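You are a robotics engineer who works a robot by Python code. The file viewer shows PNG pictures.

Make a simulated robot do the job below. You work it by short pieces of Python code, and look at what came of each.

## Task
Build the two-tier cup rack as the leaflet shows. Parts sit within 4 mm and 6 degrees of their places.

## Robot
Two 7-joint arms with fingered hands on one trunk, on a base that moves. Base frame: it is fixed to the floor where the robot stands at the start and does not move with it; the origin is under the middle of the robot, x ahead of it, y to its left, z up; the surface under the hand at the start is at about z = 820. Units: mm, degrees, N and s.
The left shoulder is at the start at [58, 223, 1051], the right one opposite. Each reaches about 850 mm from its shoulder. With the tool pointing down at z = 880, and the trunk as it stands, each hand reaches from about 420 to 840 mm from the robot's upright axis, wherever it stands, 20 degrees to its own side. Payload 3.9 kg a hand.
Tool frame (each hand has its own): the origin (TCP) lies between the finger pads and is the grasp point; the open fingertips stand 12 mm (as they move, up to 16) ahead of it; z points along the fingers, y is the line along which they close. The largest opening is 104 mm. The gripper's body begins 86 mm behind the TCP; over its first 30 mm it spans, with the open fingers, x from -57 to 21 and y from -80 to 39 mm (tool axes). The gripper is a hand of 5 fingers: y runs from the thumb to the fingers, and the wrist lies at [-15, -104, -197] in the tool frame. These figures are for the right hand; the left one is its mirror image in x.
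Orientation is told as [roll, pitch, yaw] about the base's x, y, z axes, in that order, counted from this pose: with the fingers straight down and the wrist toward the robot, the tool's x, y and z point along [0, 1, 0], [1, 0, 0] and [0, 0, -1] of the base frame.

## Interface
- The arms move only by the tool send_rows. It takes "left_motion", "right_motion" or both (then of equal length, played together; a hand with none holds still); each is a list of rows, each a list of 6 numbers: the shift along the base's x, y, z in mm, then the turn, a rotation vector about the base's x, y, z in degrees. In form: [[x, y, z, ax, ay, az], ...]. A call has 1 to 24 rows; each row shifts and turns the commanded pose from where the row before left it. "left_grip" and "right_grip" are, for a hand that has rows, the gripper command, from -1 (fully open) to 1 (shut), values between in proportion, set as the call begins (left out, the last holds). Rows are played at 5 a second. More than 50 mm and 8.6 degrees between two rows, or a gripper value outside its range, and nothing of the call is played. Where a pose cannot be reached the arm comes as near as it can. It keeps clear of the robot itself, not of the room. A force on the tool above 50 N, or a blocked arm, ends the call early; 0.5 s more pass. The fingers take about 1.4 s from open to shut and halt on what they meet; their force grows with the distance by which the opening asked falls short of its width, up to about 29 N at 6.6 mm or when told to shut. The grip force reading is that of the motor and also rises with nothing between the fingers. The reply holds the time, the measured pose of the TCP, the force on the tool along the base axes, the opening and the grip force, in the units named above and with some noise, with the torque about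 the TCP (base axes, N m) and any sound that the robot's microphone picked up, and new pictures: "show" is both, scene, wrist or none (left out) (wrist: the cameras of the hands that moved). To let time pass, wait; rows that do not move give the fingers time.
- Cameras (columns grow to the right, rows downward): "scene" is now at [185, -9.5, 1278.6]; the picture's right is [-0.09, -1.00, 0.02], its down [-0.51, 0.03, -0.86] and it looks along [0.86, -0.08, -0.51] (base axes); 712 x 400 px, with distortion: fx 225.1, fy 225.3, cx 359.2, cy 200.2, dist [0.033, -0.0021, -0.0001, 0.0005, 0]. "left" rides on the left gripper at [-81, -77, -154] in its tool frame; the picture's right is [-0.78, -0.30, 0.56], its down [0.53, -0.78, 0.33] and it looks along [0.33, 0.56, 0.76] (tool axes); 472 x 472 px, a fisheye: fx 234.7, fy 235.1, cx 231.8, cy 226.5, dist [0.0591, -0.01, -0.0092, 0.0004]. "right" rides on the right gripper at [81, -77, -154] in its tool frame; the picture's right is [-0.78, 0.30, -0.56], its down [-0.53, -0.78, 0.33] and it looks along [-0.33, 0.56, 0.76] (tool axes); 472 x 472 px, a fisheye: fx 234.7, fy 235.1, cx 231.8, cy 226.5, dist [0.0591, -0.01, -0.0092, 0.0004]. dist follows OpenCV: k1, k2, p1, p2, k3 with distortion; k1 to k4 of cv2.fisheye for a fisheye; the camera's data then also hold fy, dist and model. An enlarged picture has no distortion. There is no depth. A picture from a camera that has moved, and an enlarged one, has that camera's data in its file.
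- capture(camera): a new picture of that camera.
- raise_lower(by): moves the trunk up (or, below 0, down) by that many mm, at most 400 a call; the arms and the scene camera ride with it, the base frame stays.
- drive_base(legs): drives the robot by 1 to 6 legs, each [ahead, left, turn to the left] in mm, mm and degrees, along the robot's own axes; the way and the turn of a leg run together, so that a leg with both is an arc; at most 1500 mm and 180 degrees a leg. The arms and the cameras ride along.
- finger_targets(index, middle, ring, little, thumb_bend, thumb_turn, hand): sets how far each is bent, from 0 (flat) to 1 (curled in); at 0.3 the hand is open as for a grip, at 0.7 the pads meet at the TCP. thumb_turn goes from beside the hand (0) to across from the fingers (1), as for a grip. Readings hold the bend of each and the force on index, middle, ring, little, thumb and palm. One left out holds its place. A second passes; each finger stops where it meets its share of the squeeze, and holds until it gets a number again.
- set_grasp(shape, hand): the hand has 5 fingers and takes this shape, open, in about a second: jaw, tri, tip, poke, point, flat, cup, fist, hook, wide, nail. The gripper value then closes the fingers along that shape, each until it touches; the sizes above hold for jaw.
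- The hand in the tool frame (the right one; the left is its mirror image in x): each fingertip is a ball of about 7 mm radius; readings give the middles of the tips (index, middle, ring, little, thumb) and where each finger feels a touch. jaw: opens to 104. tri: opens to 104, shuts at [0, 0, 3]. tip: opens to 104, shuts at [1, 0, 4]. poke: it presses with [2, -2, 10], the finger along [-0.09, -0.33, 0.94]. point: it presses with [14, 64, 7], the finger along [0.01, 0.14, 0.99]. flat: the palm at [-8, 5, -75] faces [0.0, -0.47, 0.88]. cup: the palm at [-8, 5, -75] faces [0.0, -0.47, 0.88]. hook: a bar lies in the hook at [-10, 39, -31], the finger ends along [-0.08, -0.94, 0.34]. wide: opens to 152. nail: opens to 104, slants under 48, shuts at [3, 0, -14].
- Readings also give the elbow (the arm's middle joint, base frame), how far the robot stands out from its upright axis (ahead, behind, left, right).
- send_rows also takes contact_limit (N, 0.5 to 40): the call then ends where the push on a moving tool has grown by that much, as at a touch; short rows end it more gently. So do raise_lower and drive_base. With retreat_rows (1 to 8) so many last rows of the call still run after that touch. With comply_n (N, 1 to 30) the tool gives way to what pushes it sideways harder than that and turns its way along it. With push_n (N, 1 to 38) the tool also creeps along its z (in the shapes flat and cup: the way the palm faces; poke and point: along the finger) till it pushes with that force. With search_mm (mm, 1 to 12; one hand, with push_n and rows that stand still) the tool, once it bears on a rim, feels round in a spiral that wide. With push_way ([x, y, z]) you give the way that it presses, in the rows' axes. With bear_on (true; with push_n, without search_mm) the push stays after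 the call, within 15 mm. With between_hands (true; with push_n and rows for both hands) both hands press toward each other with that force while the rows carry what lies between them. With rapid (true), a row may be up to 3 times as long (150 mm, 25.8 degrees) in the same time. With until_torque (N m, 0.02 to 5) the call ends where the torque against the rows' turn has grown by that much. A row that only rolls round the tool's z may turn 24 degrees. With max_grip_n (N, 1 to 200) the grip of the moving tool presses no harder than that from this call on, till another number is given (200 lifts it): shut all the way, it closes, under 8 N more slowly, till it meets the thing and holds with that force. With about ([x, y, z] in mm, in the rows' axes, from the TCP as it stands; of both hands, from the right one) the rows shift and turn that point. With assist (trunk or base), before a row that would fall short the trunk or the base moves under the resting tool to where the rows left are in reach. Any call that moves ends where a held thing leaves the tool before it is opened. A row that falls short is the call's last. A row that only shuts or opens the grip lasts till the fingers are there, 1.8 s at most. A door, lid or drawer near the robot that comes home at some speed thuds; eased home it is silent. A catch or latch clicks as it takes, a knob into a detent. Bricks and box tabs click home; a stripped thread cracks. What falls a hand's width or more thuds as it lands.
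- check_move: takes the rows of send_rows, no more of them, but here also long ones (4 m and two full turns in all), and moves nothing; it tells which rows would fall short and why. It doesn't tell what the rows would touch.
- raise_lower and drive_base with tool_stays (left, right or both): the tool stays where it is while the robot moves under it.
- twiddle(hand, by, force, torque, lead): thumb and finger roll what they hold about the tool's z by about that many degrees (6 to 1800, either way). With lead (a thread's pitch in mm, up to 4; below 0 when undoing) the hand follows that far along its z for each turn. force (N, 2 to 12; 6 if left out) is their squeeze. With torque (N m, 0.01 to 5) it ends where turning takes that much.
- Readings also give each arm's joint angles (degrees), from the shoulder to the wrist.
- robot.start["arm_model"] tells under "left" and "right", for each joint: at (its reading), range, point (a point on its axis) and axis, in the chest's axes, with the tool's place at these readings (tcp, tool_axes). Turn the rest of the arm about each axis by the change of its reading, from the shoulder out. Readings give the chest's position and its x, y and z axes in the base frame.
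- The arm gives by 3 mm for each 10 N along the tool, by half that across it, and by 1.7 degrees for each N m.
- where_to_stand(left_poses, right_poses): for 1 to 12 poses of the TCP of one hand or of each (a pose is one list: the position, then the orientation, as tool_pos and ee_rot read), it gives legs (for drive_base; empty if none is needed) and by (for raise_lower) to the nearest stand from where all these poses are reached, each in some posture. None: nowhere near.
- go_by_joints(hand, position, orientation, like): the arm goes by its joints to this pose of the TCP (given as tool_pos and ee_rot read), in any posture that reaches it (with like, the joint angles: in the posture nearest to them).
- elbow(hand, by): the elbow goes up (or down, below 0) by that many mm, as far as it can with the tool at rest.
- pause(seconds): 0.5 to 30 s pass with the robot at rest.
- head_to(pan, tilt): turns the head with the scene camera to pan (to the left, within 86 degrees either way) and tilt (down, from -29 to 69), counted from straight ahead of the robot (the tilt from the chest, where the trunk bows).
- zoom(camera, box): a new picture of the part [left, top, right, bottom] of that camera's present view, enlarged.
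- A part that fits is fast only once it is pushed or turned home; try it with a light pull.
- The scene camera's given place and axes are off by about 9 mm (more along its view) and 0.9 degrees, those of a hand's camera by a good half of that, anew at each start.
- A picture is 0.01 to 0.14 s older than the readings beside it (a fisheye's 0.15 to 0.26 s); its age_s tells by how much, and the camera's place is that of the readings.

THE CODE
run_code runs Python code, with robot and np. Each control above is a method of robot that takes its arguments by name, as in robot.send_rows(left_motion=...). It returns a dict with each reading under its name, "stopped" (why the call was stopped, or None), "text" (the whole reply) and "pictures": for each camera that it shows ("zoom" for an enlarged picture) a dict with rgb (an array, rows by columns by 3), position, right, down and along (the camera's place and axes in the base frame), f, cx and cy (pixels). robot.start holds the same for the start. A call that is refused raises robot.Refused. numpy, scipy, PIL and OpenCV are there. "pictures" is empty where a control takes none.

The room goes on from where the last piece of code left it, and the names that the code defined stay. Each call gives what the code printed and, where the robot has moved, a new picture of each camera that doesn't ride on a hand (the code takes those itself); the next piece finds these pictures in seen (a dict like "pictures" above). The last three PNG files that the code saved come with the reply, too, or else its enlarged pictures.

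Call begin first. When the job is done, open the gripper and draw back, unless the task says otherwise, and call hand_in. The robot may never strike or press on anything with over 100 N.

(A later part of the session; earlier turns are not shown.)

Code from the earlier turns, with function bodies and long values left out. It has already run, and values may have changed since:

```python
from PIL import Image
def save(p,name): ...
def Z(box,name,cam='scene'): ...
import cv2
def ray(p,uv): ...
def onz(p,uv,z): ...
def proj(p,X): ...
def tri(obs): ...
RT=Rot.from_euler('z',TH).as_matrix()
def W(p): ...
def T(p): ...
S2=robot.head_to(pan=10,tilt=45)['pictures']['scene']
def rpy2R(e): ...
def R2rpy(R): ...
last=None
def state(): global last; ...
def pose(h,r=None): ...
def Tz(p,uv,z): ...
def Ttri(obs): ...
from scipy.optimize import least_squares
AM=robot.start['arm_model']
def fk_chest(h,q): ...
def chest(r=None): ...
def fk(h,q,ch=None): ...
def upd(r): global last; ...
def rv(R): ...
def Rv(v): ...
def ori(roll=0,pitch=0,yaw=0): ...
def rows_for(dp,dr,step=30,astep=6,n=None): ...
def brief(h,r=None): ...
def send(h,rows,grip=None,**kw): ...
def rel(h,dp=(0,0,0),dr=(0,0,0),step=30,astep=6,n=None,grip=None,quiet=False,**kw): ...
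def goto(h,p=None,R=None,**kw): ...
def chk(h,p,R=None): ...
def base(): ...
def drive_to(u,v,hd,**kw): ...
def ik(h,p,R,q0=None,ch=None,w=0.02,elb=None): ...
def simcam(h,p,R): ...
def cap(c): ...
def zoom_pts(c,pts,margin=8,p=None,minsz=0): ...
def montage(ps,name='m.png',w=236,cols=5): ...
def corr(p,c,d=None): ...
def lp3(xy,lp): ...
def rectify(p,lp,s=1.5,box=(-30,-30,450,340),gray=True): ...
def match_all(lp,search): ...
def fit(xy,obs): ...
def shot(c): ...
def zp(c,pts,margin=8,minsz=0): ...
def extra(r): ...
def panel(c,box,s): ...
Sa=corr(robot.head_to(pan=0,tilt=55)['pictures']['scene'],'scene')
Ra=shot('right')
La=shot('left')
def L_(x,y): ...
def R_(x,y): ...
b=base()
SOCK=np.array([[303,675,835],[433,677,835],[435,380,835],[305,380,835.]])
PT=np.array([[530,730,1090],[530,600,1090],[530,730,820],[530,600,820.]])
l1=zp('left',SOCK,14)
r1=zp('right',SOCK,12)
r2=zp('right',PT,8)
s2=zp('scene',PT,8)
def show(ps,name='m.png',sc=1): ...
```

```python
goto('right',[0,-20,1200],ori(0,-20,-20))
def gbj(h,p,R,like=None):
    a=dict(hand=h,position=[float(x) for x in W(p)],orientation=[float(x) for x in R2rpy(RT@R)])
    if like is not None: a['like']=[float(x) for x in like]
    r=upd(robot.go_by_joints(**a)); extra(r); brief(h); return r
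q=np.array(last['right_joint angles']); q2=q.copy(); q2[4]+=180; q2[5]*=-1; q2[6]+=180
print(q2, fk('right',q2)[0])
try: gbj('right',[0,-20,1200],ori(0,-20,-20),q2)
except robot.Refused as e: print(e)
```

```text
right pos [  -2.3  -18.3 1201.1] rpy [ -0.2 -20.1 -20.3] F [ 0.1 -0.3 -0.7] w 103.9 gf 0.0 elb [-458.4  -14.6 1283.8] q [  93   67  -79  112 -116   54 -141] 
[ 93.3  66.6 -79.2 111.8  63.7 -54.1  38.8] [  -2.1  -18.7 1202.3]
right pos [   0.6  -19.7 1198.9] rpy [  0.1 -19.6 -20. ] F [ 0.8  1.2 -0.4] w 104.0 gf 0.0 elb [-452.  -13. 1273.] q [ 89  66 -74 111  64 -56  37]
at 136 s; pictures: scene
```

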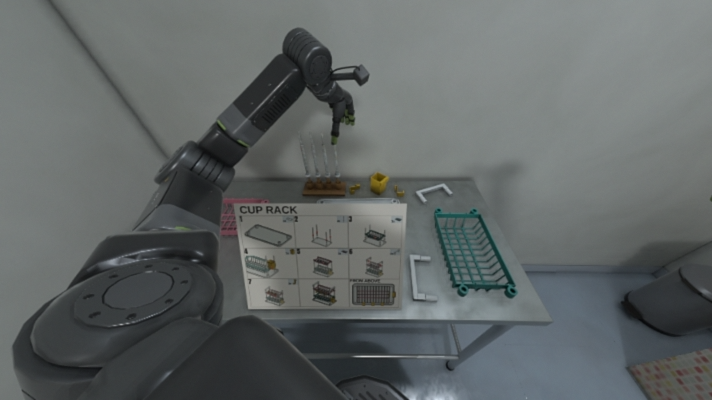

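```python
ZT=808.
def sd_box(P,lo,hi):
    lo=np.array(lo,float);hi=np.array(hi,float); d=np.maximum(lo-P,P-hi)
    return np.linalg.norm(np.maximum(d,0),axis=1)+np.minimum(d.max(1),0)
def sd_seg(P,a,b,r=0):
    a=np.array(a,float);b=np.array(b,float); t=np.clip((P-a)@(b-a)/((b-a)@(b-a)),0,1)
    return np.linalg.norm(P-a-t[:,None]*(b-a),axis=1)-r
def sd_leaf(P):
    tri_=np.array([[20,ZT],[182,1088],[225,ZT]],float); Q=P[:,[0,2]]
    d=np.min([sd_seg(Q,tri_[i],tri_[(i+1)%3]) for i in range(3)],0)
    ins=np.all([np.cross(tri_[(i+1)%3]-tri_[i],Q-tri_[i])<0 for i in range(3)],0); d=np.where(ins,-d,d)
    e=np.maximum(388-P[:,1],P[:,1]-813)
    return np.hypot(np.maximum(d,0),np.maximum(e,0))+np.minimum(np.maximum(d,e),0)
OBS={'table':lambda P:sd_box(P,[10,0,770],[605,1312,ZT]),'wall':lambda P:605-P[:,0],'lwall':lambda P:1318-P[:,1],'leaf':sd_leaf,
     'green':lambda P:sd_box(P,[25,80,ZT],[365,260,885]),'pink':lambda P:sd_box(P,[330,850,ZT],[520,1190,870]),'cup':lambda P:sd_box(P,[478,385,ZT],[550,465,885])}
for i,v in enumerate((730,689,648,607)): OBS['post%d'%i]=(lambda v:lambda P:sd_seg(P,[531,v,ZT],[531,v,1085],7))(v)
def spheres(h,q,ch=None,open_=104):
    p,R,pts=fk(h,q,ch); s=1 if h=='right' else -1; o=open_/2
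    L=[];r=[];n=[]
    for t in np.linspace(0.3,1,4): L.append(pts[1]+t*(pts[3]-pts[1])); r.append(58); n.append('upper')
    for t in np.linspace(0.15,0.9,6): L.append(pts[3]+t*(pts[5]-pts[3])); r.append(50); n.append('fore')
    L.append(pts[5]); r.append(62); n.append('wrist')
    H=[((-15,-68,-150),46,'flange'),((-3,-35,-112),30,'palm'),((-32,-35,-112),28,'palm'),((2,5,-88),24,'palm'),((-36,5,-88),24,'palm'),
       ((6,15+o*.5,-55),13,'knuck'),((-18,15+o*.5,-55),13,'knuck'),((-44,15+o*.5,-60),13,'knuck'),((6,7+o,0),10,'index'),((-11,7+o,0),10,'mid'),((-28,7+o,0),10,'ring'),((-43,7+o,-18),10,'little'),
       ((0,-8-o,0),10,'thumb'),((0,-22-o*.65,-45),14,'thumb2'),((81,-80,-160),28,'cam'),((40,-85,-160),16,'camarm')]
    for x,rr,nn in H: L.append(p+R@(np.array(x,float)*[s,1,1])); r.append(rr); n.append(nn)
    return np.array(L),np.array(r),n
def clear(h,q=None,ch=None,open_=104,skip=(),top=3):
    q=last[h+'_joint angles'] if q is None else q
    P,r,n=spheres(h,q,ch,open_); out=[]
    for k,f in OBS.items():
        if k in skip: continue
        d=f(P)-r; i=np.argmin(d); out.append((int(d[i]),k,n[i]))
    return sorted(out)[:top]
def path_clear(h,p,R=None,open_=104,skip=(),n=6,q0=None,start=None):
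    p0,R0_=start or pose(h); R=R0_ if R is None else R; q=last[h+'_joint angles'] if q0 is None else q0; w=rv(R@R0_.T); worst={}; me=0
    for t in np.linspace(0,1,n+1)[1:]:
        q,e=ik(h,p0+t*(np.array(p,float)-p0),Rv(w*t)@R0_,q); me=max(me,e)
        for d,k,nn in clear(h,q,None,open_,skip,20):
            if k not in worst or d<worst[k][0]: worst[k]=(d,k,nn)
    print('  plan',h,'err %.1f'%me,sorted(worst.values())[:3],'q',np.round(q).astype(int)); return q,me,min(worst.values())[0]
def find_view(h,campos,target,mind=45,want=(310,150),q0=None):
    q0=np.array(last[h+'_joint angles'] if q0 is None else q0,float); rg=np.array(AM[h]['range']); ch=chest()
    want=np.array(want,float); 
    if h=='right': want[0]=463.6-want[0]
    def f(q):
        p,R,pts=fk(h,q,ch); c=simcam(h,p,R); P,r,n=spheres(h,q,ch)
        d=np.min([g(P) for g in OBS.values()],0)-r
        return np.r_[T(c['position'])-campos,0.5*(proj(c,W(target))[0]-want),3*np.minimum(d-mind,0),0.15*(q-q0),2*min(q[3]-30,0)]
    s=least_squares(f,np.clip(q0,rg[:,0]+13,rg[:,1]-13),bounds=(rg[:,0]+12,rg[:,1]-12),max_nfev=80)
    p,R,_=fk(h,s.x,ch); c=simcam(h,p,R)
    print('view',p,R2rpy(R),'cam',T(c['position']),proj(c,W(target))[0],np.round(s.x),clear(h,s.x)); return p,R
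import warnings; warnings.filterwarnings('ignore')
pv,Rv_=find_view('right',np.array([190,230,1030.]),np.array([400,560,900.]))
path_clear('right',pv,Rv_)
```

```text
view [123.8 336.5 982.3] [79.8 82.3 -8.8] cam [ 197.6  186.2 1072.9] [ 58.6 153.9] [ 61.  11. -71.  59. 112. -77.  85.] [(41, 'green', 'knuck'), (42, 'leaf', 'index'), (100, 'table', 'little')]
  plan right err 0.0 [(41, 'green', 'knuck'), (42, 'leaf', 'index'), (100, 'table', 'little')] q [ 62  12 -73  59 114 -75  85]
at 136 s; pictures: none, as the robot has not moved
```

```python
for p,e in [([260,180,1020],(0,-35,30)),([280,200,1000],(0,-40,20)),([280,220,980],(20,-40,10)),([270,240,980],(30,-30,10)),([270,240,960],(30,-30,25))]:
    R=ori(*e); c=simcam('right',np.array(p,float),R); print(p,e,T(c['position']),proj(c,W(SOCK)).round().tolist(),proj(c,W([530,680,1080])))
    path_clear('right',p,R)
```

```text
[260, 180, 1020] (0, -35, 30) [  88.4  174.4 1102. ] [[20.0, 144.0], [67.0, 149.0], [130.0, 231.0], [75.0, 243.0]] [[141.2  75.8]]
  plan right err 0.0 [(90, 'green', 'thumb'), (167, 'table', 'thumb'), (199, 'leaf', 'index')] q [ 61  13 -57  53 110 -38 -63]
[280, 200, 1000] (0, -40, 20) [ 103.8  222.1 1068.5] [[-26.0, 146.0], [25.0, 148.0], [106.0, 237.0], [49.0, 258.0]] [[106.   62.5]]
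  plan right err 0.0 [(66, 'green', 'thumb'), (143, 'table', 'thumb'), (151, 'leaf', 'cam')] q [  78   14 -107   58   47   13   41]
[280, 220, 980] (20, -40, 10) [ 108.7  213.6 1062.6] [[-9.0, 206.0], [41.0, 197.0], [138.0, 261.0], [86.0, 293.0]] [[96.6 97.7]]
  plan right err 0.0 [(46, 'green', 'thumb'), (123, 'table', 'thumb'), (158, 'leaf', 'cam')] q [  79    8 -120   47   52   28   60]
[270, 240, 980] (30, -30, 10) [ 119.9  206.6 1092.1] [[34.0, 223.0], [81.0, 205.0], [179.0, 256.0], [131.0, 295.0]] [[116.3 101.4]]
  plan right err 0.0 [(55, 'green', 'thumb'), (132, 'table', 'thumb'), (147, 'leaf', 'thumb')] q [ 58   3 -52  40 113 -42 -51]
[270, 240, 960] (30, -30, 25) [ 133.7  168.9 1072.1] [[80.0, 203.0], [127.0, 194.0], [211.0, 250.0], [154.0, 277.0]] [[169.7 100.2]]
  plan right err 18.5 [(38, 'green', 'thumb'), (115, 'table', 'thumb'), (150, 'leaf', 'index')] q [ 68  -8 -58   7 131 -61 -76]
at 136 s; pictures: none, as the robot has not moved
```

```python
p=[245,200,1010];R=ori(20,-28,25)
q,e,d=path_clear('right',p,R)
if e<2 and d>30: goto('right',p,R)
state()
def zc(c,X,rad=30,p=None):
    X=np.array(X,float); pts=X+rad*np.array([[1,0,0],[-1,0,0],[0,1,0],[0,-1,0],[0,0,1],[0,0,-1]])
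    return corr(zoom_pts(c,pts,0,p or shot(c)),c)
def vview(p,X,rad=30,n=300,up=(0,0,1)):
    # virtual pinhole camera looking straight at X (table frame)
    o=np.array(p['position']); a=W(X)-o; D=np.linalg.norm(a); a/=D
    upw=RT@np.array(up,float); r=np.cross(a,upw); r/=np.linalg.norm(r); d=np.cross(a,r); f=n/2*D/rad
    q=dict(position=o,right=r,down=d,along=a,f=f,cx=(n-1)/2,cy=(n-1)/2)
    g=np.stack(np.meshgrid(np.arange(n),np.arange(n)),-1).reshape(-1,2)
    P=o+((g[:,:1]-q['cx'])/f*r+(g[:,1:]-q['cy'])/f*d+a)*D
    if p.get('model'): uv=proj(p,P)
    else:
        c=(P-o)@np.array([p['right'],p['down'],p['along']]).T; uv=c[:,:2]/c[:,2:]*p['f']+[p['cx'],p['cy']]
    uv=uv.astype(np.float32).reshape(n,n,2)
    q['rgb']=cv2.remap(p['rgb'],uv[...,0],uv[...,1],cv2.INTER_CUBIC); return q
def look(c,X,rad=30,n=300,up=(0,0,1),p=None):
    p=p or shot(c); X=np.array(X,float)
    a=W(X)-p['position']; a/=np.linalg.norm(a); r=np.cross(a,RT@np.array(up,float)); r/=np.linalg.norm(r); d=np.cross(a,r)
    pts=T(W(X)+rad*np.array([r+d,r-d,-r+d,-r-d,r,-r,d,-d]))
    z=corr(zoom_pts(c,pts,1,p),c); return vview(z,X,rad,n,up)
def draw(p,curves=(),pts=(),col=(255,0,0)):
    im=p['rgb'].copy()
    for cv_ in curves:
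        uv=proj(p,W(cv_)); cv2.polylines(im,[np.int32(np.round(uv*16))],False,col,1,cv2.LINE_AA,4)
    for X in pts:
        uv=proj(p,W(X))[0]; cv2.drawMarker(im,tuple(np.int32(np.round(uv)).tolist()),col,cv2.MARKER_CROSS,9,1)
    return im
def circ(c,r,ax=(0,0,1)):
    ax=np.array(ax,float); ax/=np.linalg.norm(ax); a=np.cross(ax,[0.3,0.9,0.1]); a/=np.linalg.norm(a); b=np.cross(ax,a); t=np.linspace(0,2*np.pi,41)[:,None]
    return np.array(c)+r*(np.cos(t)*a+np.sin(t)*b)
def grid(ims,cols,name='m.png'):
    ims=[(p['rgb'] if isinstance(p,dict) else p) for p in ims]
    while len(ims)%cols: ims.append(np.zeros_like(ims[0]))
    Image.fromarray(np.vstack([np.hstack(ims[i:i+cols]) for i in range(0,len(ims),cols)])).save(name)
VL=[look('left',X,25,up=(1,0,0)) for X in SOCK]; VR=[look('right',X,25) for X in SOCK]
grid(VL+VR,4)
```

```text
plan right err 0.0 [(86, 'green', 'thumb'), (163, 'table', 'thumb'), (178, 'leaf', 'index')] q [ 65   7 -56  38 116 -55 -58]
right pos [ 246.4  201.6 1011.4] rpy [ 19.9 -28.1  24.9] F [-0.2  0.4  0.1] w 104.0 gf 0.1 elb [-180.4  113.4 1145.8] q [ 66   8 -60  40 119 -53 -57]
at 139 s; pictures: scene, m.png
```

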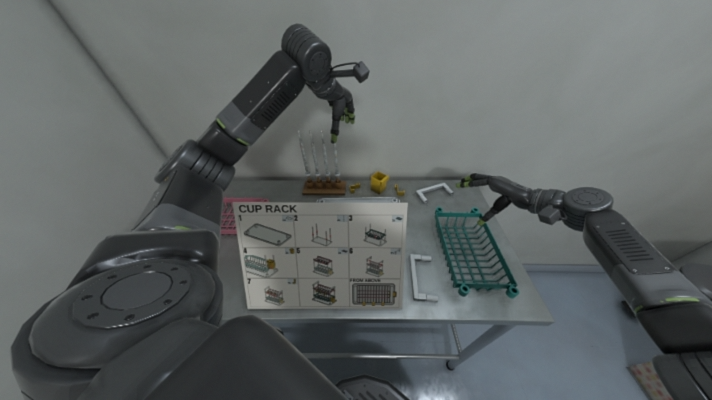

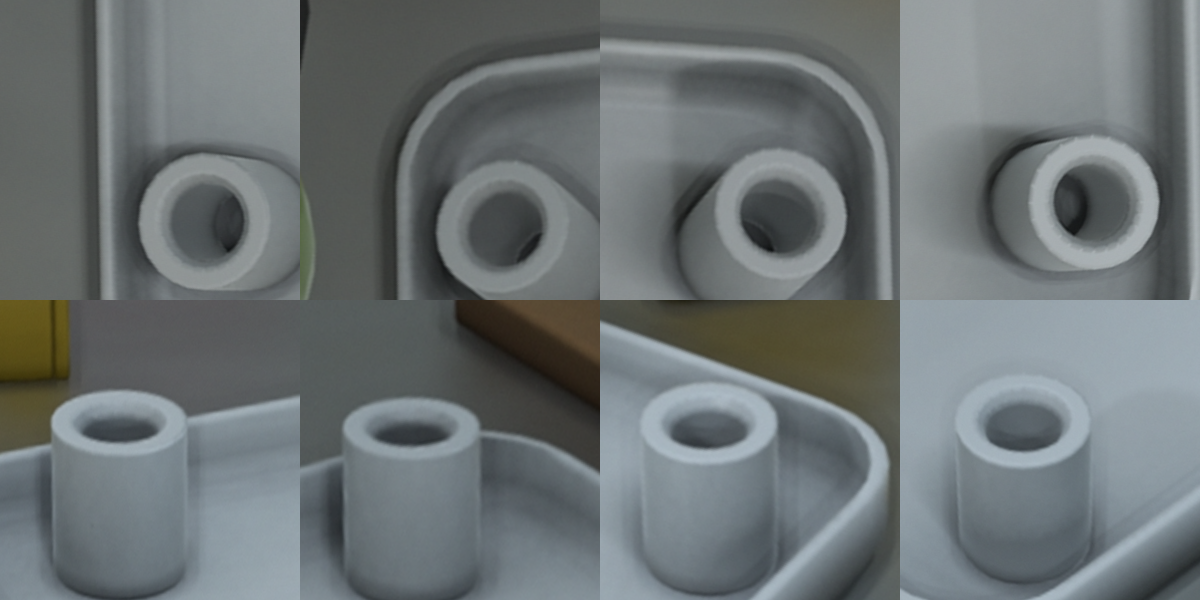

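```python
uL=[(205,221),(503-300,226),(780-600,213),(1094-900,202)]; uR=[(119,424-300),(411-300,428-300),(709-600,422-300),(1023-900,420-300)]
SK=[]
for i in range(4):
    X,e=Ttri([(VL[i],uL[i]),(VR[i],uR[i])]); SK.append(X); print(X,e)
SK=np.array(SK); print(np.linalg.norm(SK-np.roll(SK,1,0),axis=1))
rel('left',[0,-80,40]); state()
TOPS=np.array([[528,v,1085] for v in (725,684,643,602)],float)
Pr=[look('right',X,30) for X in TOPS]; Ps=[look('scene',X,30) for X in TOPS]; Pl=[look('left',X,30) for X in TOPS]
grid(Pr+Ps+Pl,4)
```

```text
[291.2 660.5 849.1] [0.7, 0.7]
[415.6 662.9 848.8] [0.7, 0.7]
[420.3 378.5 849.7] [0.4, 0.4]
[295.8 376.5 850.1] [0.0, 0.0]
[284.1 124.4 284.4 124.5]
left pos [ 379.6  477.2 1211. ] rpy [  0.    0.1 -20.2] F [-0.3  0.2  0.3] w 103.7 gf 0.2 elb [ 164.1  736.  1224.5] q [  75   47  -38   87   49 -100   33]
at 141 s; pictures: scene, m.png
```

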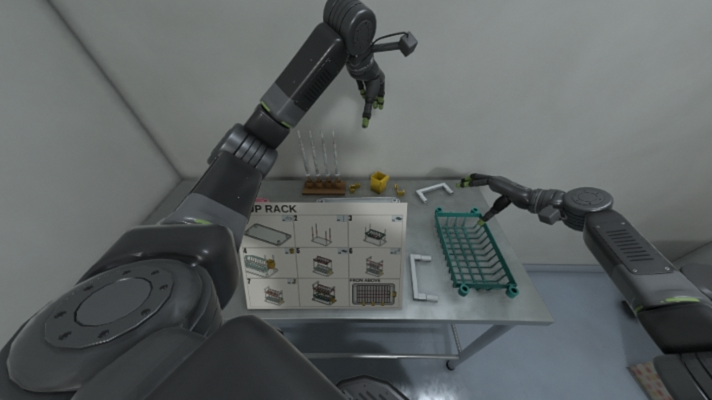

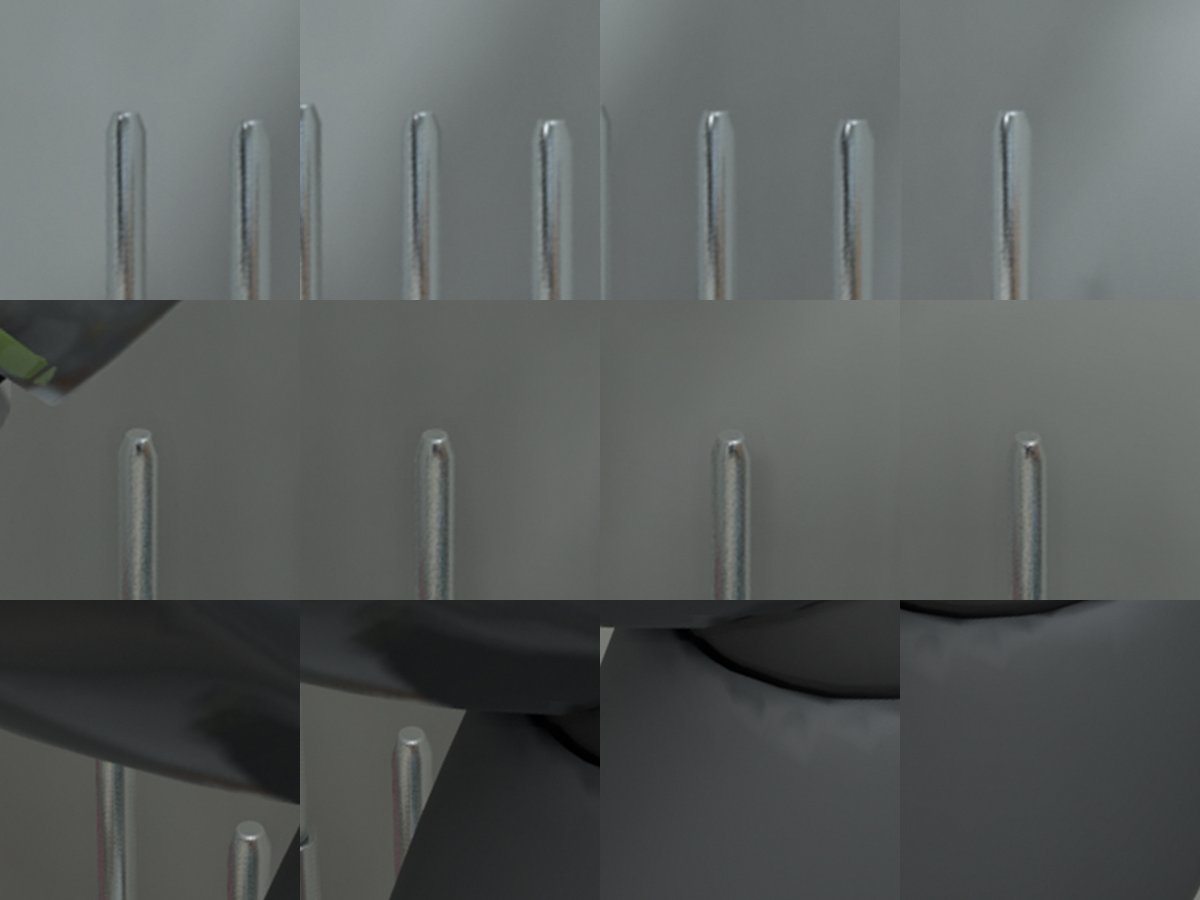

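```python
ur=[(126,112),(122,112),(117,112),(112,111)]; us=[(138,135),(135,135),(131,136),(128,137)]
TP=[]
for i in range(4):
    o=[(Pr[i],ur[i]),(Ps[i],us[i])]
    if i==1: o.append((Pl[1],(111,134)))
    X,e=Ttri(o); TP.append(X); print(X,e)
print(Ttri([(Pr[1],ur[1]),(Pl[1],(111,134))]))
TP=np.array(TP)
a=look('right',TP[3]-[0,0,140],160,700); b=look('scene',TP[3]-[0,0,140],160,700)
cv=[circ(TP[3]-[0,0,d],12) for d in (0,50,100,150,200,250)]
grid([draw(a,cv),draw(b,cv)],2)
```

```text
[ 521.6  725.1 1092.1] [0.8, 0.8]
[ 520.2  685.1 1092.4] [1.3, 0.4, 1.2]
[ 520.7  645.1 1092.2] [0.6, 0.6]
[ 519.9  605.  1092.4] [0.6, 0.6]
(array([ 520.4,  685.3, 1092.6]), [1.2, 1.2])
at 141 s; pictures: m.png
```

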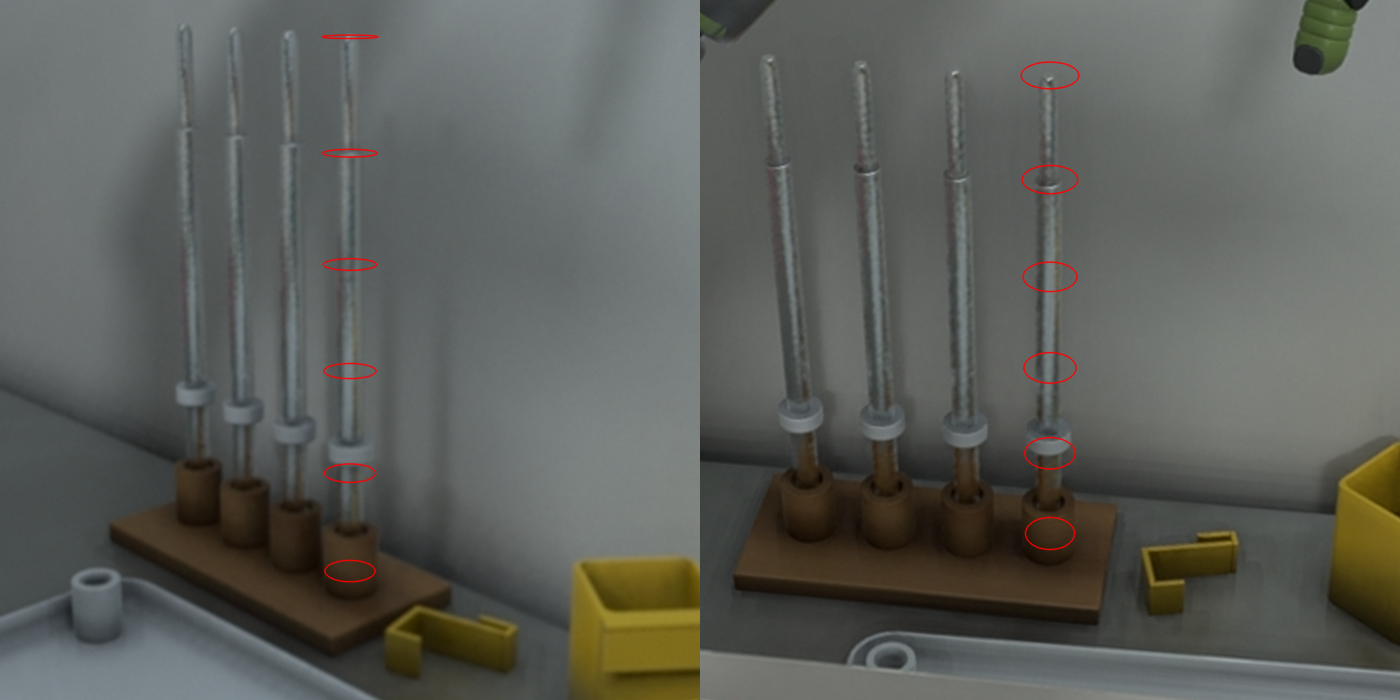

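```python
ZT=820.
for i in range(4): OBS['post%d'%i]=(lambda X:lambda P:sd_seg(P,[X[0],X[1],ZT],[X[0],X[1],1088],6))(TP[i].copy())
def grip(h,g,n=1,**kw):
    r=send(h,[[0.]*6]*n,g,**kw); return r
def fing(h): print(h,last[h+'_shape'],'w',last[h+'_grip_width'],'gf',last[h+'_finger_force'],'tips',last[h+'_fingertips'],'ff',last[h+'_finger forces'],[ (k,v) for k,v in last.items() if k.startswith(h) and 'touch' in k])
upd(robot.set_grasp(shape='tri',hand='left')); fing('left')
for g in (0,0.4,0.8,1):
    grip('left',g); fing('left')
p=pose('left')[0]
grid([look('right',p+[0,0,30],80,400),look('scene',p+[0,0,30],80,400),look('left',p+[0,0,10],60,400)],3)
grip('left',0.3); fing('left')
```

```text
left tri w 102.3 gf 0.0 tips [[-9.2, 58.1, 3.0], [9.3, 59.4, 3.5], [24.8, -6.4, -49.7], [35.1, -9.0, -55.7], [0.1, -60.0, 2.0]] ff [0.1, 0.0, 0.1, 0.0, 0.0, 0.0] []
left tri w 50.5 gf 0.1 tips [[-9.6, 32.9, 4.8], [10.1, 33.0, 4.0], [25.0, -7.4, -54.7], [35.8, -7.6, -61.8], [0.0, -32.1, 3.5]] ff [0.1, 0.0, 0.1, 0.1, 0.0, 0.0] []
left tri w 33.1 gf 0.0 tips [[-9.3, 22.2, 4.0], [7.4, 22.2, 3.2], [25.0, -7.4, -54.7], [35.8, -7.6, -61.8], [-0.7, -22.3, 2.6]] ff [0.0, 0.1, 0.0, 0.0, 0.1, 0.1] []
left tri w 9.6 gf 0.0 tips [[-7.9, 12.6, 5.0], [9.6, 11.7, 3.6], [25.0, -7.4, -54.7], [35.8, -8.1, -61.0], [-0.5, -12.5, 3.4]] ff [0.0, 0.0, 0.1, 0.0, 0.1, 0.0] []
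left tri w 0.0 gf 28.6 tips [[-7.3, 3.6, 4.3], [10.1, 1.3, 2.1], [24.9, -7.7, -57.1], [35.9, -7.9, -64.5], [1.2, -2.2, 0.7]] ff [0.1, 0.1, 0.1, 0.0, 0.0, 0.0] []
left tri w 37.0 gf 0.0 tips [[-8.8, 25.1, 4.2], [9.0, 25.1, 3.9], [25.6, -7.0, -54.4], [36.7, -8.5, -61.3], [0.5, -26.5, 3.3]] ff [0.1, 0.1, 0.1, 0.1, 0.0, 0.0] []
at 149 s; pictures: scene, m.png
```

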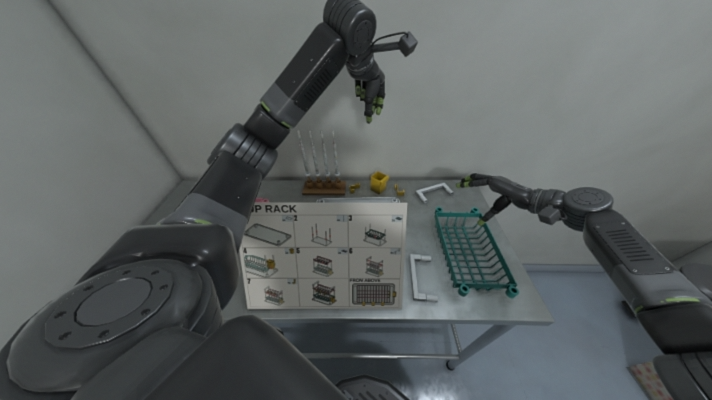

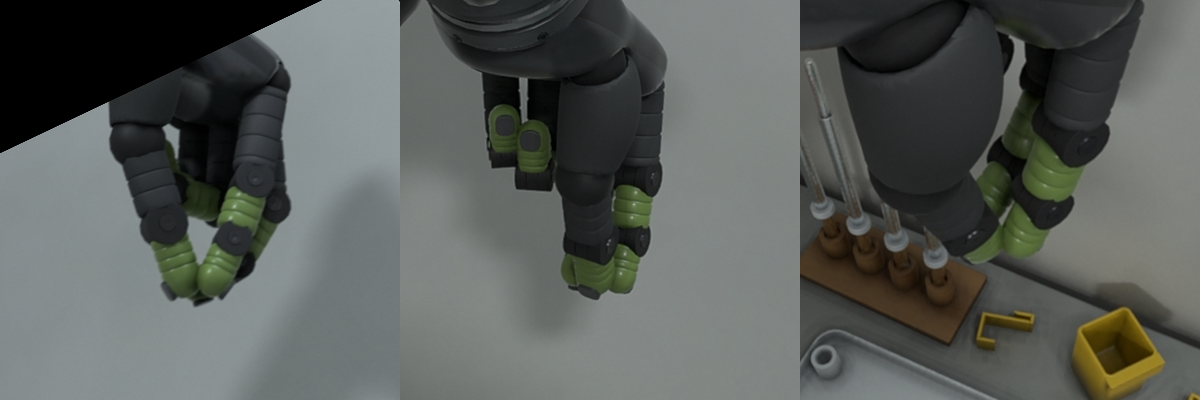

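```python
def fine(h,p,R=None,tol=0.6,it=3,**kw):
    for i in range(it):
        p0,R0_=pose(h)
        if np.linalg.norm(p0-p)<tol and (R is None or np.linalg.norm(rv(R@R0_.T))<0.3): break
        r=goto(h,p,R,quiet=True,**kw)
        if r['stopped']: break
    brief(h)
RP=ori(0,0,-20)
def post_tcp(X,dz=0): return np.array([X[0],X[1],1060+dz])-RP@np.array([0,2.4,0])
path_clear('left',post_tcp(TP[0],70),RP,37)
goto('left',post_tcp(TP[0],70),RP); fine('left',post_tcp(TP[0],55),RP); state()
def tips(h): 
    p,R=pose(h); return p+np.array(last[h+'_fingertips'])@R.T
X=TP[0]+[0,0,15]
grid([draw(v,[circ(t,7,v['along']@RT) for t in tips('left')[[0,1,4]]],[TP[0]]) for v in (look('right',X,60,400),look('scene',X,60,400),look('left',X,60,400))],3)
```

```text
plan left err 0.0 [(32, 'post0', 'index'), (34, 'wall', 'knuck'), (37, 'post1', 'index')] q [ 70  60 -32  48  59 -75  -9]
left pos [ 518.9  728.5 1128.2] rpy [  0.1  -0.3 -19.7] F [-0.2 -0.2 -0.3] w 36.7 gf 0.0 elb [ 139.6  810.1 1226. ] q [ 69  61 -30  50  59 -75  -9] 
left pos [ 519.4  726.2 1113.7] rpy [ -0.2   0.2 -19.7] F [ 0.2  0.9 -0.1] w 36.7 gf 0.0 elb [ 139.   813.6 1219.1] q [ 67  60 -30  50  59 -74  -8]
at 154 s; pictures: scene, m.png
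```

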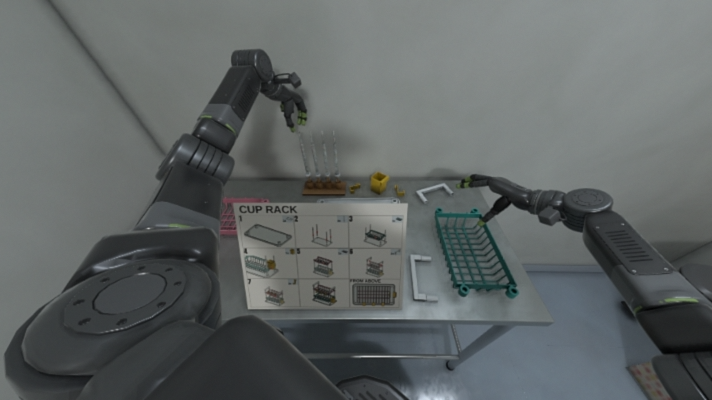

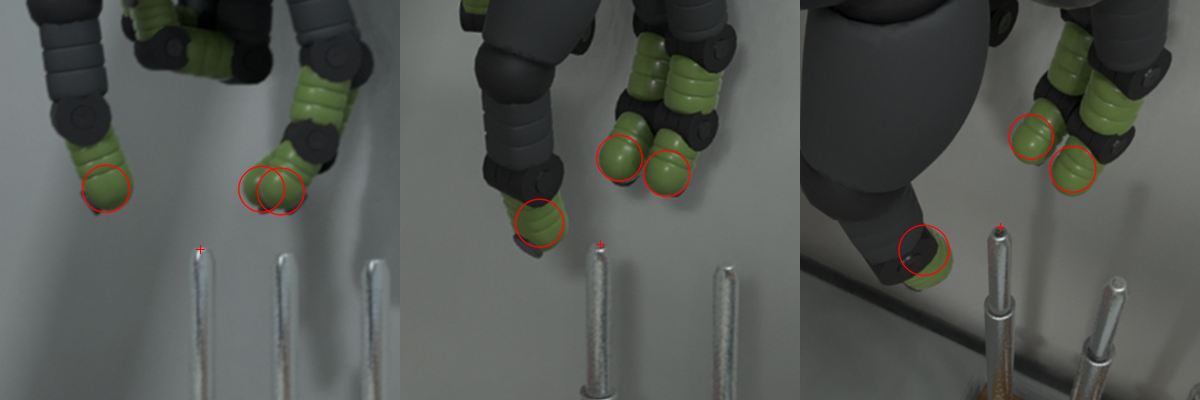

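```python
goto('left',post_tcp(TP[0]),RP,step=10,contact_limit=4)
grip('left',1,max_grip_n=12); state(); fing('left'); brief('left')
X=TP[0]+[0,0,-25]
g1=[look('right',X,50,400),look('scene',X,50,400),look('left',X,50,400)]
grid(g1,3)
```

```text
left pos [ 519.9  726.3 1061.1] rpy [  0.5  -0.1 -20.3] F [-0.6  0.3  0.5] w 36.7 gf 0.1 elb [ 129.7  823.9 1192.6] q [ 58  61 -28  51  61 -67  -8] 
left tri w 0.0 gf 10.1 tips [[-9.4, 2.4, 2.8], [9.8, 2.2, 1.9], [24.8, -7.4, -62.8], [35.6, -7.8, -68.9], [-0.8, -3.1, 1.7]] ff [3.4, 2.9, 0.0, 0.0, 3.8, 0.0] [('left_touch', [[-3.8, 6.6, -1.1], [4.2, 7.4, -2.4], None, None, [0.1, 2.6, 1.3]])]
left pos [ 518.9  726.8 1059.7] rpy [  0.5  -0.1 -20.3] F [ 0.3  0.3 -0.4] w 0.0 gf 10.1 elb [ 130.2  817.6 1195.6] q [ 58  61 -28  51  61 -67  -8]
at 160 s; pictures: scene, m.png
```

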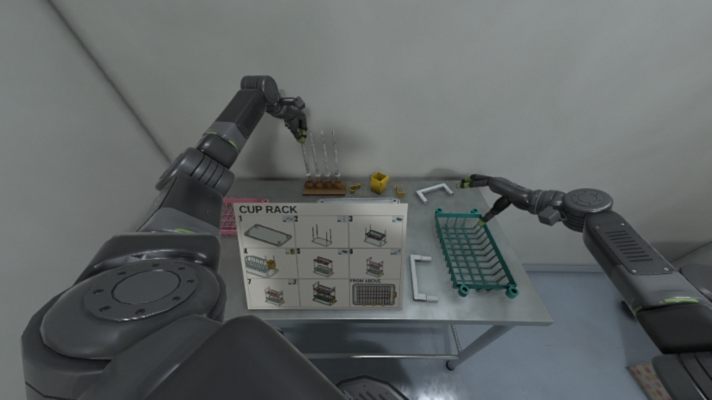

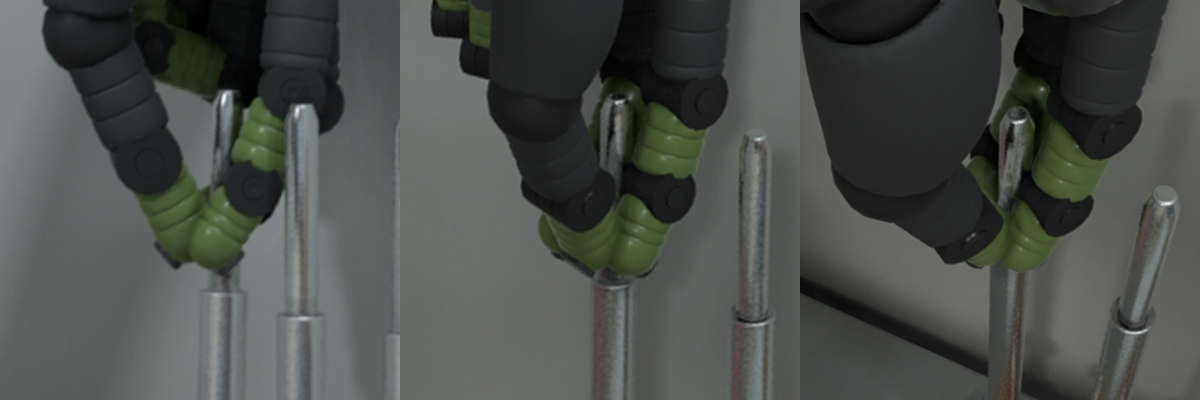

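```python
def force(h,t=1.0):
    r=upd(robot.pause(seconds=t)); return np.array(r[h+'_force'])@RT
print(force('left'))
p=np.array([TP[0][0],TP[0][1],1060])-RP@np.array([0.2,6.7,0])
goto('left',p,RP,step=4); rel('left',[0,0,15],step=4); print(force('left',2)); fing('left')
X=TP[0]+[0,0,-10]; X2=TP[0]+[0,0,-200]
grid([look('right',X,50,400),look('right',X2,50,400),look('scene',X2,50,400)],3)
```

```text
[ 0.6  0.6 -1.1]
left pos [ 517.   727.8 1060.6] rpy [  0.2  -0.1 -19.7] F [ 0.8 -0.2  0.1] w 0.0 gf 11.7 elb [ 127.   828.4 1195. ] q [ 57  61 -28  52  61 -68  -7] 
left pos [ 516.2  726.5 1075.6] rpy [  0.2  -0.1 -19.7] F [-0.5  0.3  0.6] w 0.0 gf 12.6 elb [ 130.7  824.5 1200.8] q [ 59  62 -28  53  61 -69  -7] 
[ 0.  -0.4  0.2]
left tri w 0.0 gf 11.2 tips [[-8.1, 3.2, 3.2], [8.2, 0.5, 2.1], [24.7, -3.5, -65.5], [37.0, -5.5, -71.4], [-1.2, -0.1, 0.8]] ff [7.1, 18.6, 0.0, 0.1, 12.0, 0.0] [('left_touch', [[-4.6, 9.8, -12.0], [3.1, 5.5, 0.0], None, None, [-0.3, 1.3, 4.0]])]
at 165 s; pictures: scene, m.png
```

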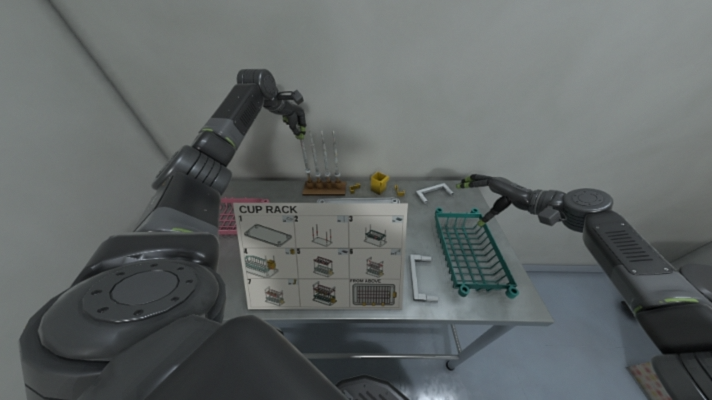

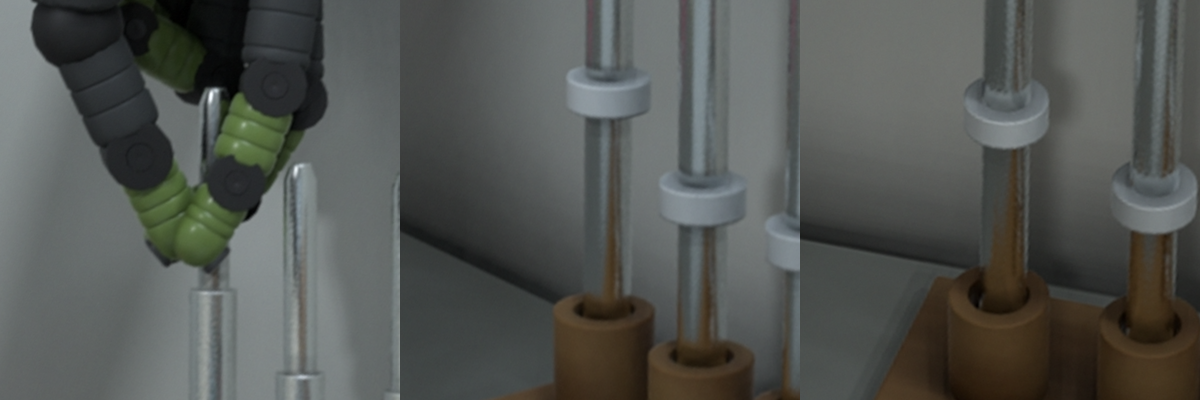

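```python
rel('left',[0,0,45],step=5); state(); fing('left')
p=pose('left')[0]
grid([look('right',p-[0,0,110],160,600),look('scene',p-[0,0,110],160,600)],2)
```

```text
left pos [ 514.3  725.9 1119.6] rpy [ -0.4  -0.3 -19.7] F [ 0.   0.4 -1. ] w 0.0 gf 8.5 elb [ 137.2  818.3 1217.6] q [ 66  61 -28  52  59 -75  -7] 
left tri w 0.0 gf 9.8 tips [[-9.6, 2.8, 4.1], [9.1, -0.4, 2.5], [24.7, -3.5, -65.5], [37.0, -5.5, -71.4], [-1.2, 0.1, 1.1]] ff [5.1, 6.3, 0.0, 0.1, 0.1, 0.0] [('left_touch', [[-3.3, 8.1, -10.7], [2.5, 11.7, -6.5], None, None, None])]
at 168 s; pictures: scene, m.png
```

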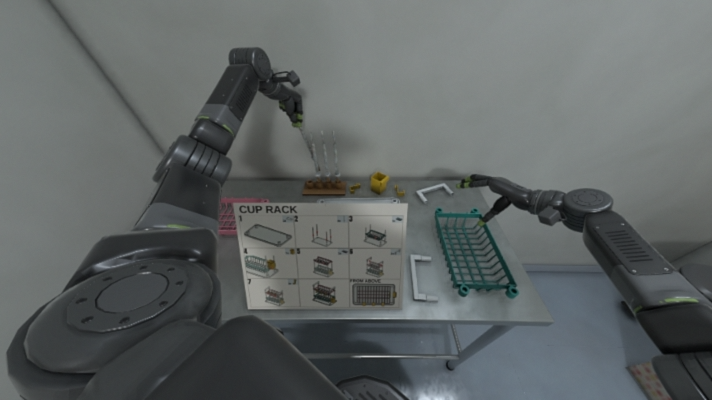

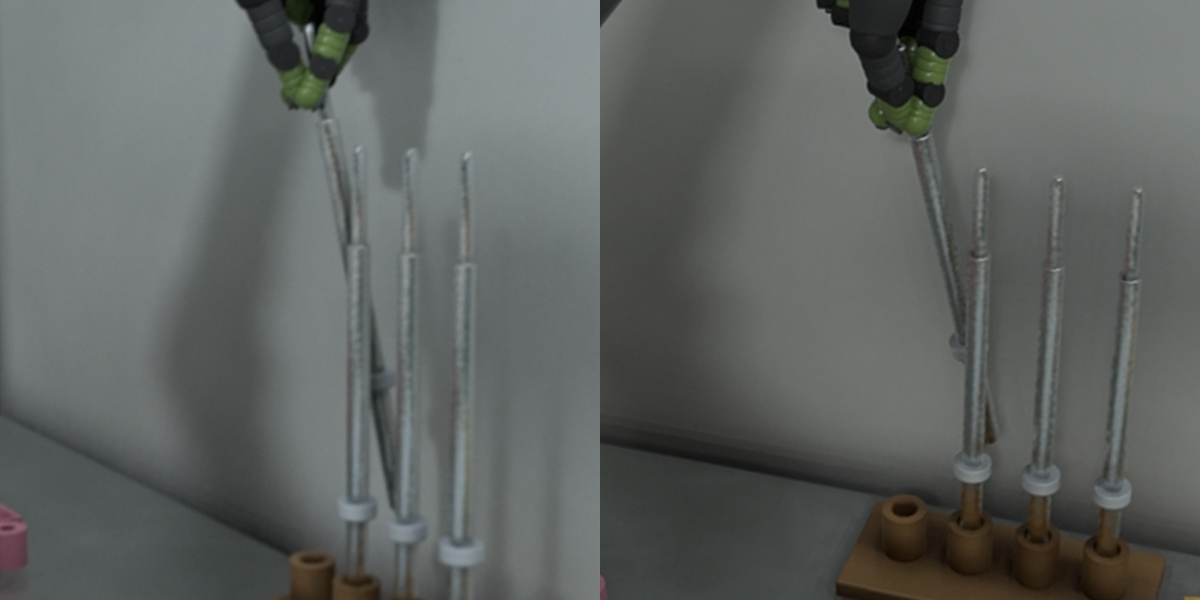

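```python
p=pose('left')[0]
a=look('right',p-[0,0,110],160,600); b=look('scene',p-[0,0,110],160,600); c=shot('left')
s_,e1=Ttri([(a,(327,120)),(b,(321,135))]); c_,e2=Ttri([(a,(383,380)),(b,(361,347))]); print(s_,e1,c_,e2,np.linalg.norm(s_-c_))
ax=(c_-s_)/np.linalg.norm(c_-s_); print(np.round(ax,3),np.round(pose('left')[1].T@ax,3), s_+ax*211)
grid([look('left',s_+ax*100,90,500),look('left',s_-ax*20,50,500)],2); fing('left')
```

```text
[ 525.   717.5 1103.7] [0.9, 0.9] [549.3 699.8 964.1] [1.8, 1.8] 142.83378498051678
[ 0.2 -0.1 -1. ] [-0.1  0.2  1. ] [560.9 691.4 897.5]
left tri w 0.0 gf 9.8 tips [[-9.6, 2.8, 4.1], [9.1, -0.4, 2.5], [24.7, -3.5, -65.5], [37.0, -5.5, -71.4], [-1.2, 0.1, 1.1]] ff [5.1, 6.3, 0.0, 0.1, 0.1, 0.0] [('left_touch', [[-3.3, 8.1, -10.7], [2.5, 11.7, -6.5], None, None, None])]
at 168 s; pictures: m.png
```

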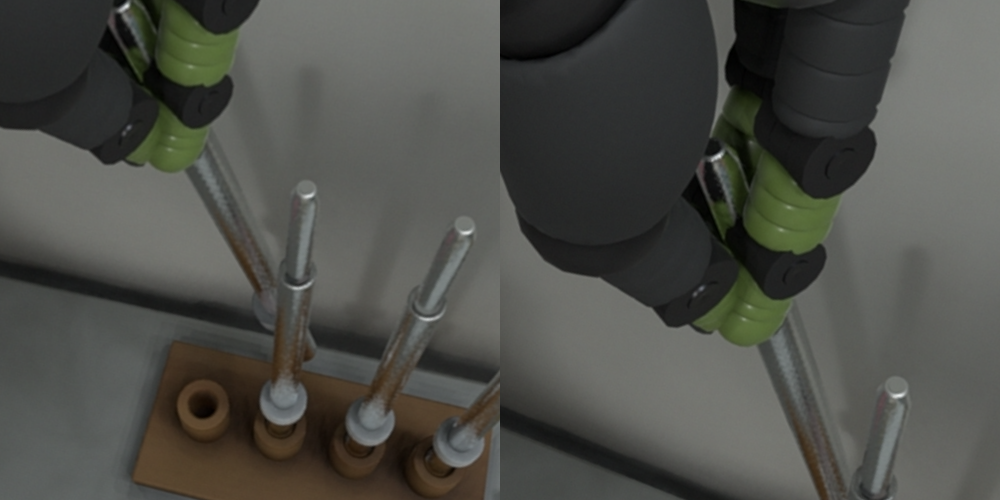

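```python
p,R=pose('left'); ax_t=R.T@ax; s_t=R.T@(s_-p)
def align(a,b):
    v=np.cross(a,b); s=np.linalg.norm(v); return np.eye(3) if s<1e-9 else Rv(v/s*np.degrees(np.arctan2(s,a@b)))
Rn=align(ax,np.array([0,0,-1.]))@R
rel('left',[0,40,5],step=6)
OBS.pop('post0')
tgt=np.array([SK[1][0]+20,SK[1][1]+60,890])-Rn@(s_t+ax_t*211)
print(tgt,R2rpy(Rn)); path_clear('left',tgt,Rn,10)
goto('left',[tgt[0]+10,pose('left')[0][1],1120],Rn,step=8,astep=1.5)
tgt=np.array([SK[1][0],SK[1][1],875])-Rn@(s_t+ax_t*211)
goto('left',tgt,Rn,step=8); state(); fing('left')
p,R=pose('left'); B=p+R@(s_t+ax_t*211); S_=p+R@s_t
V=[look('right',B-[0,0,10],45,400),look('left',B-[0,0,10],45,400,up=(1,0,0.3)),look('right',S_+[0,0,20],45,400),look('scene',S_+[0,0,20],45,400)]
grid([draw(v,[],[B,S_,SK[1]]) for v in V],4)
```

```text
left pos [ 515.9  766.3 1126.9] rpy [ -0.4  -0.3 -19.7] F [-0.1  0.5 -0.6] w 0.0 gf 8.3 elb [ 128.2  825.3 1225.9] q [ 68  63 -27  47  60 -75 -14] 
[ 427.8  729.4 1119.3] [  3.   11.4 -19.4]
  plan left err 0.0 [(57, 'post1', 'index'), (57, 'wall', 'knuck'), (86, 'leaf', 'upper')] q [ 58  69 -29  72  63 -89   5]
left pos [ 437.2  767.4 1117.8] rpy [  3.3  11.5 -19.3] F [-0.7  0.3 -0.4] w 0.0 gf 8.0 elb [ 103.4  872.6 1227.6] q [ 60  73 -33  67  66 -86   0] 
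left pos [ 406.7  667.4 1105.8] rpy [  3.   11.6 -19.2] F [-0.7 -0.5 -0.5] w 0.0 gf 8.4 elb [ 114.5  855.8 1209.1] q [ 58  68 -34  81  63 -89  16] 
left tri w 0.0 gf 8.2 tips [[-8.6, -0.6, 3.5], [10.3, -3.3, 1.7], [24.7, -3.5, -65.5], [37.0, -5.5, -71.4], [-1.2, 0.1, 1.1]] ff [2.4, 2.8, 0.0, 0.0, 0.0, 0.1] [('left_touch', [[-2.5, 6.5, -12.8], [3.8, 10.5, -8.2], None, None, None])]
at 176 s; pictures: scene, m.png
```

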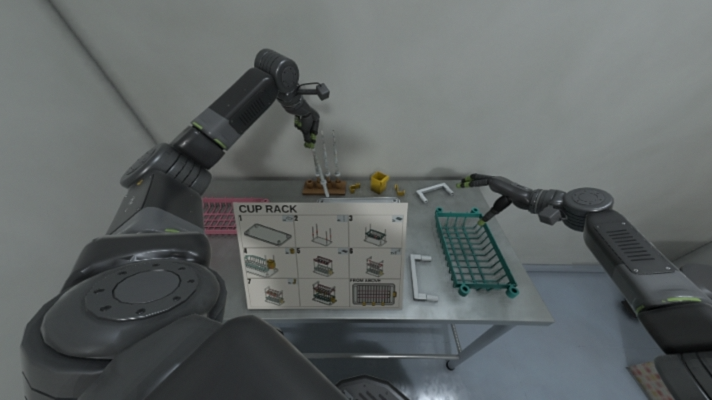

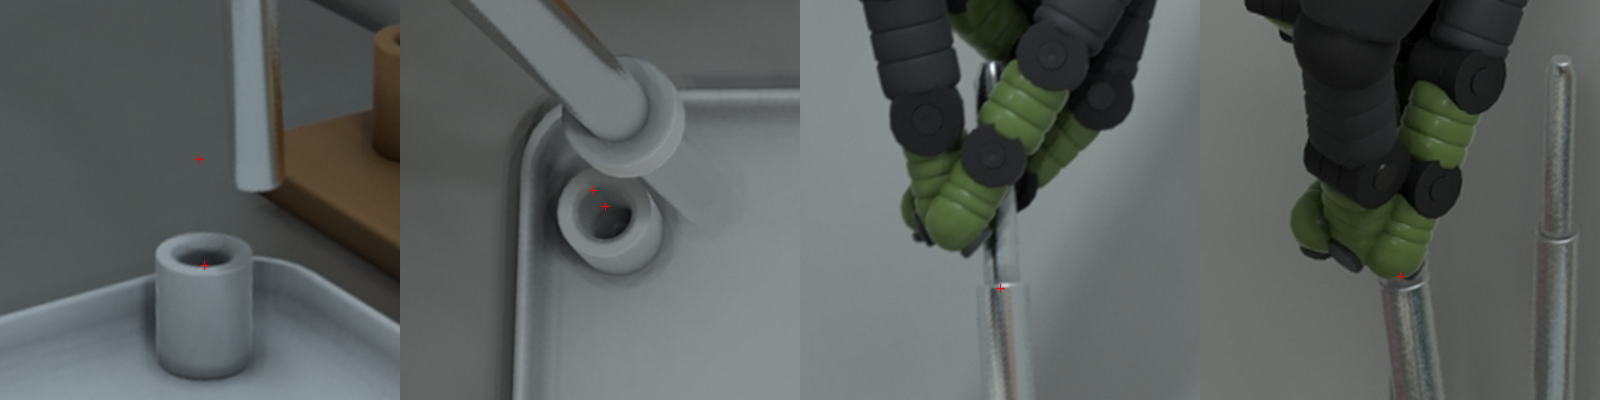

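```python
b_,e=Ttri([(V[0],(258,185)),(V[1],(308,197))]); k_,e2=Ttri([(V[0],(204,253)),(V[1],(205,213))]); s_,e3=Ttri([(V[2],(203,285)),(V[3],(204,279))])
print(b_,e,k_,e2,s_,e3,np.linalg.norm(s_-b_))
ax=(b_-s_)/np.linalg.norm(b_-s_); p,R=pose('left'); ax_t=R.T@ax; b_t=R.T@(b_-p); print(np.round(ax_t*57.3,1))
Rn=align(ax,np.array([0,0,-1.]))@R
tgt=k_+[0,0,10]-Rn@b_t; print(tgt,R2rpy(Rn))
goto('left',tgt,Rn,step=8,astep=2); state(); fing('left')
p,R=pose('left'); B=p+R@b_t
V=[look('right',B-[0,0,5],30,400),look('left',B-[0,0,5],30,400,up=(1,0,0.3)),look('scene',B-[0,0,5],30,400)]
grid([draw(v,[],[B]) for v in V],3)
```

```text
[411.8 635.6 879.7] [0.2, 0.2] [413.9 661.8 852.7] [0.9, 0.9] [ 413.9  659.9 1087.6] [0.7, 0.7] 209.2836672488995
[-9.4 13.1 55. ]
[ 406.5  667.6 1090.7] [  9.7  13.2 -17.8]
left pos [ 406.5  667.2 1089.6] rpy [  9.8  12.9 -18. ] F [-0.9 -0.2 -0.6] w 0.0 gf 8.7 elb [ 119.9  845.5 1204.8] q [ 58  66 -38  82  57 -91  17] 
left tri w 0.0 gf 8.3 tips [[-8.6, -0.6, 3.5], [10.3, -3.3, 1.7], [24.7, -3.5, -65.5], [37.0, -5.5, -71.4], [-1.2, 0.1, 1.1]] ff [2.1, 2.7, 0.1, 0.0, 0.0, 0.1] [('left_touch', [[-2.5, 7.3, -12.3], [4.0, 10.0, -7.3], None, None, None])]
at 177 s; pictures: scene, m.png
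```

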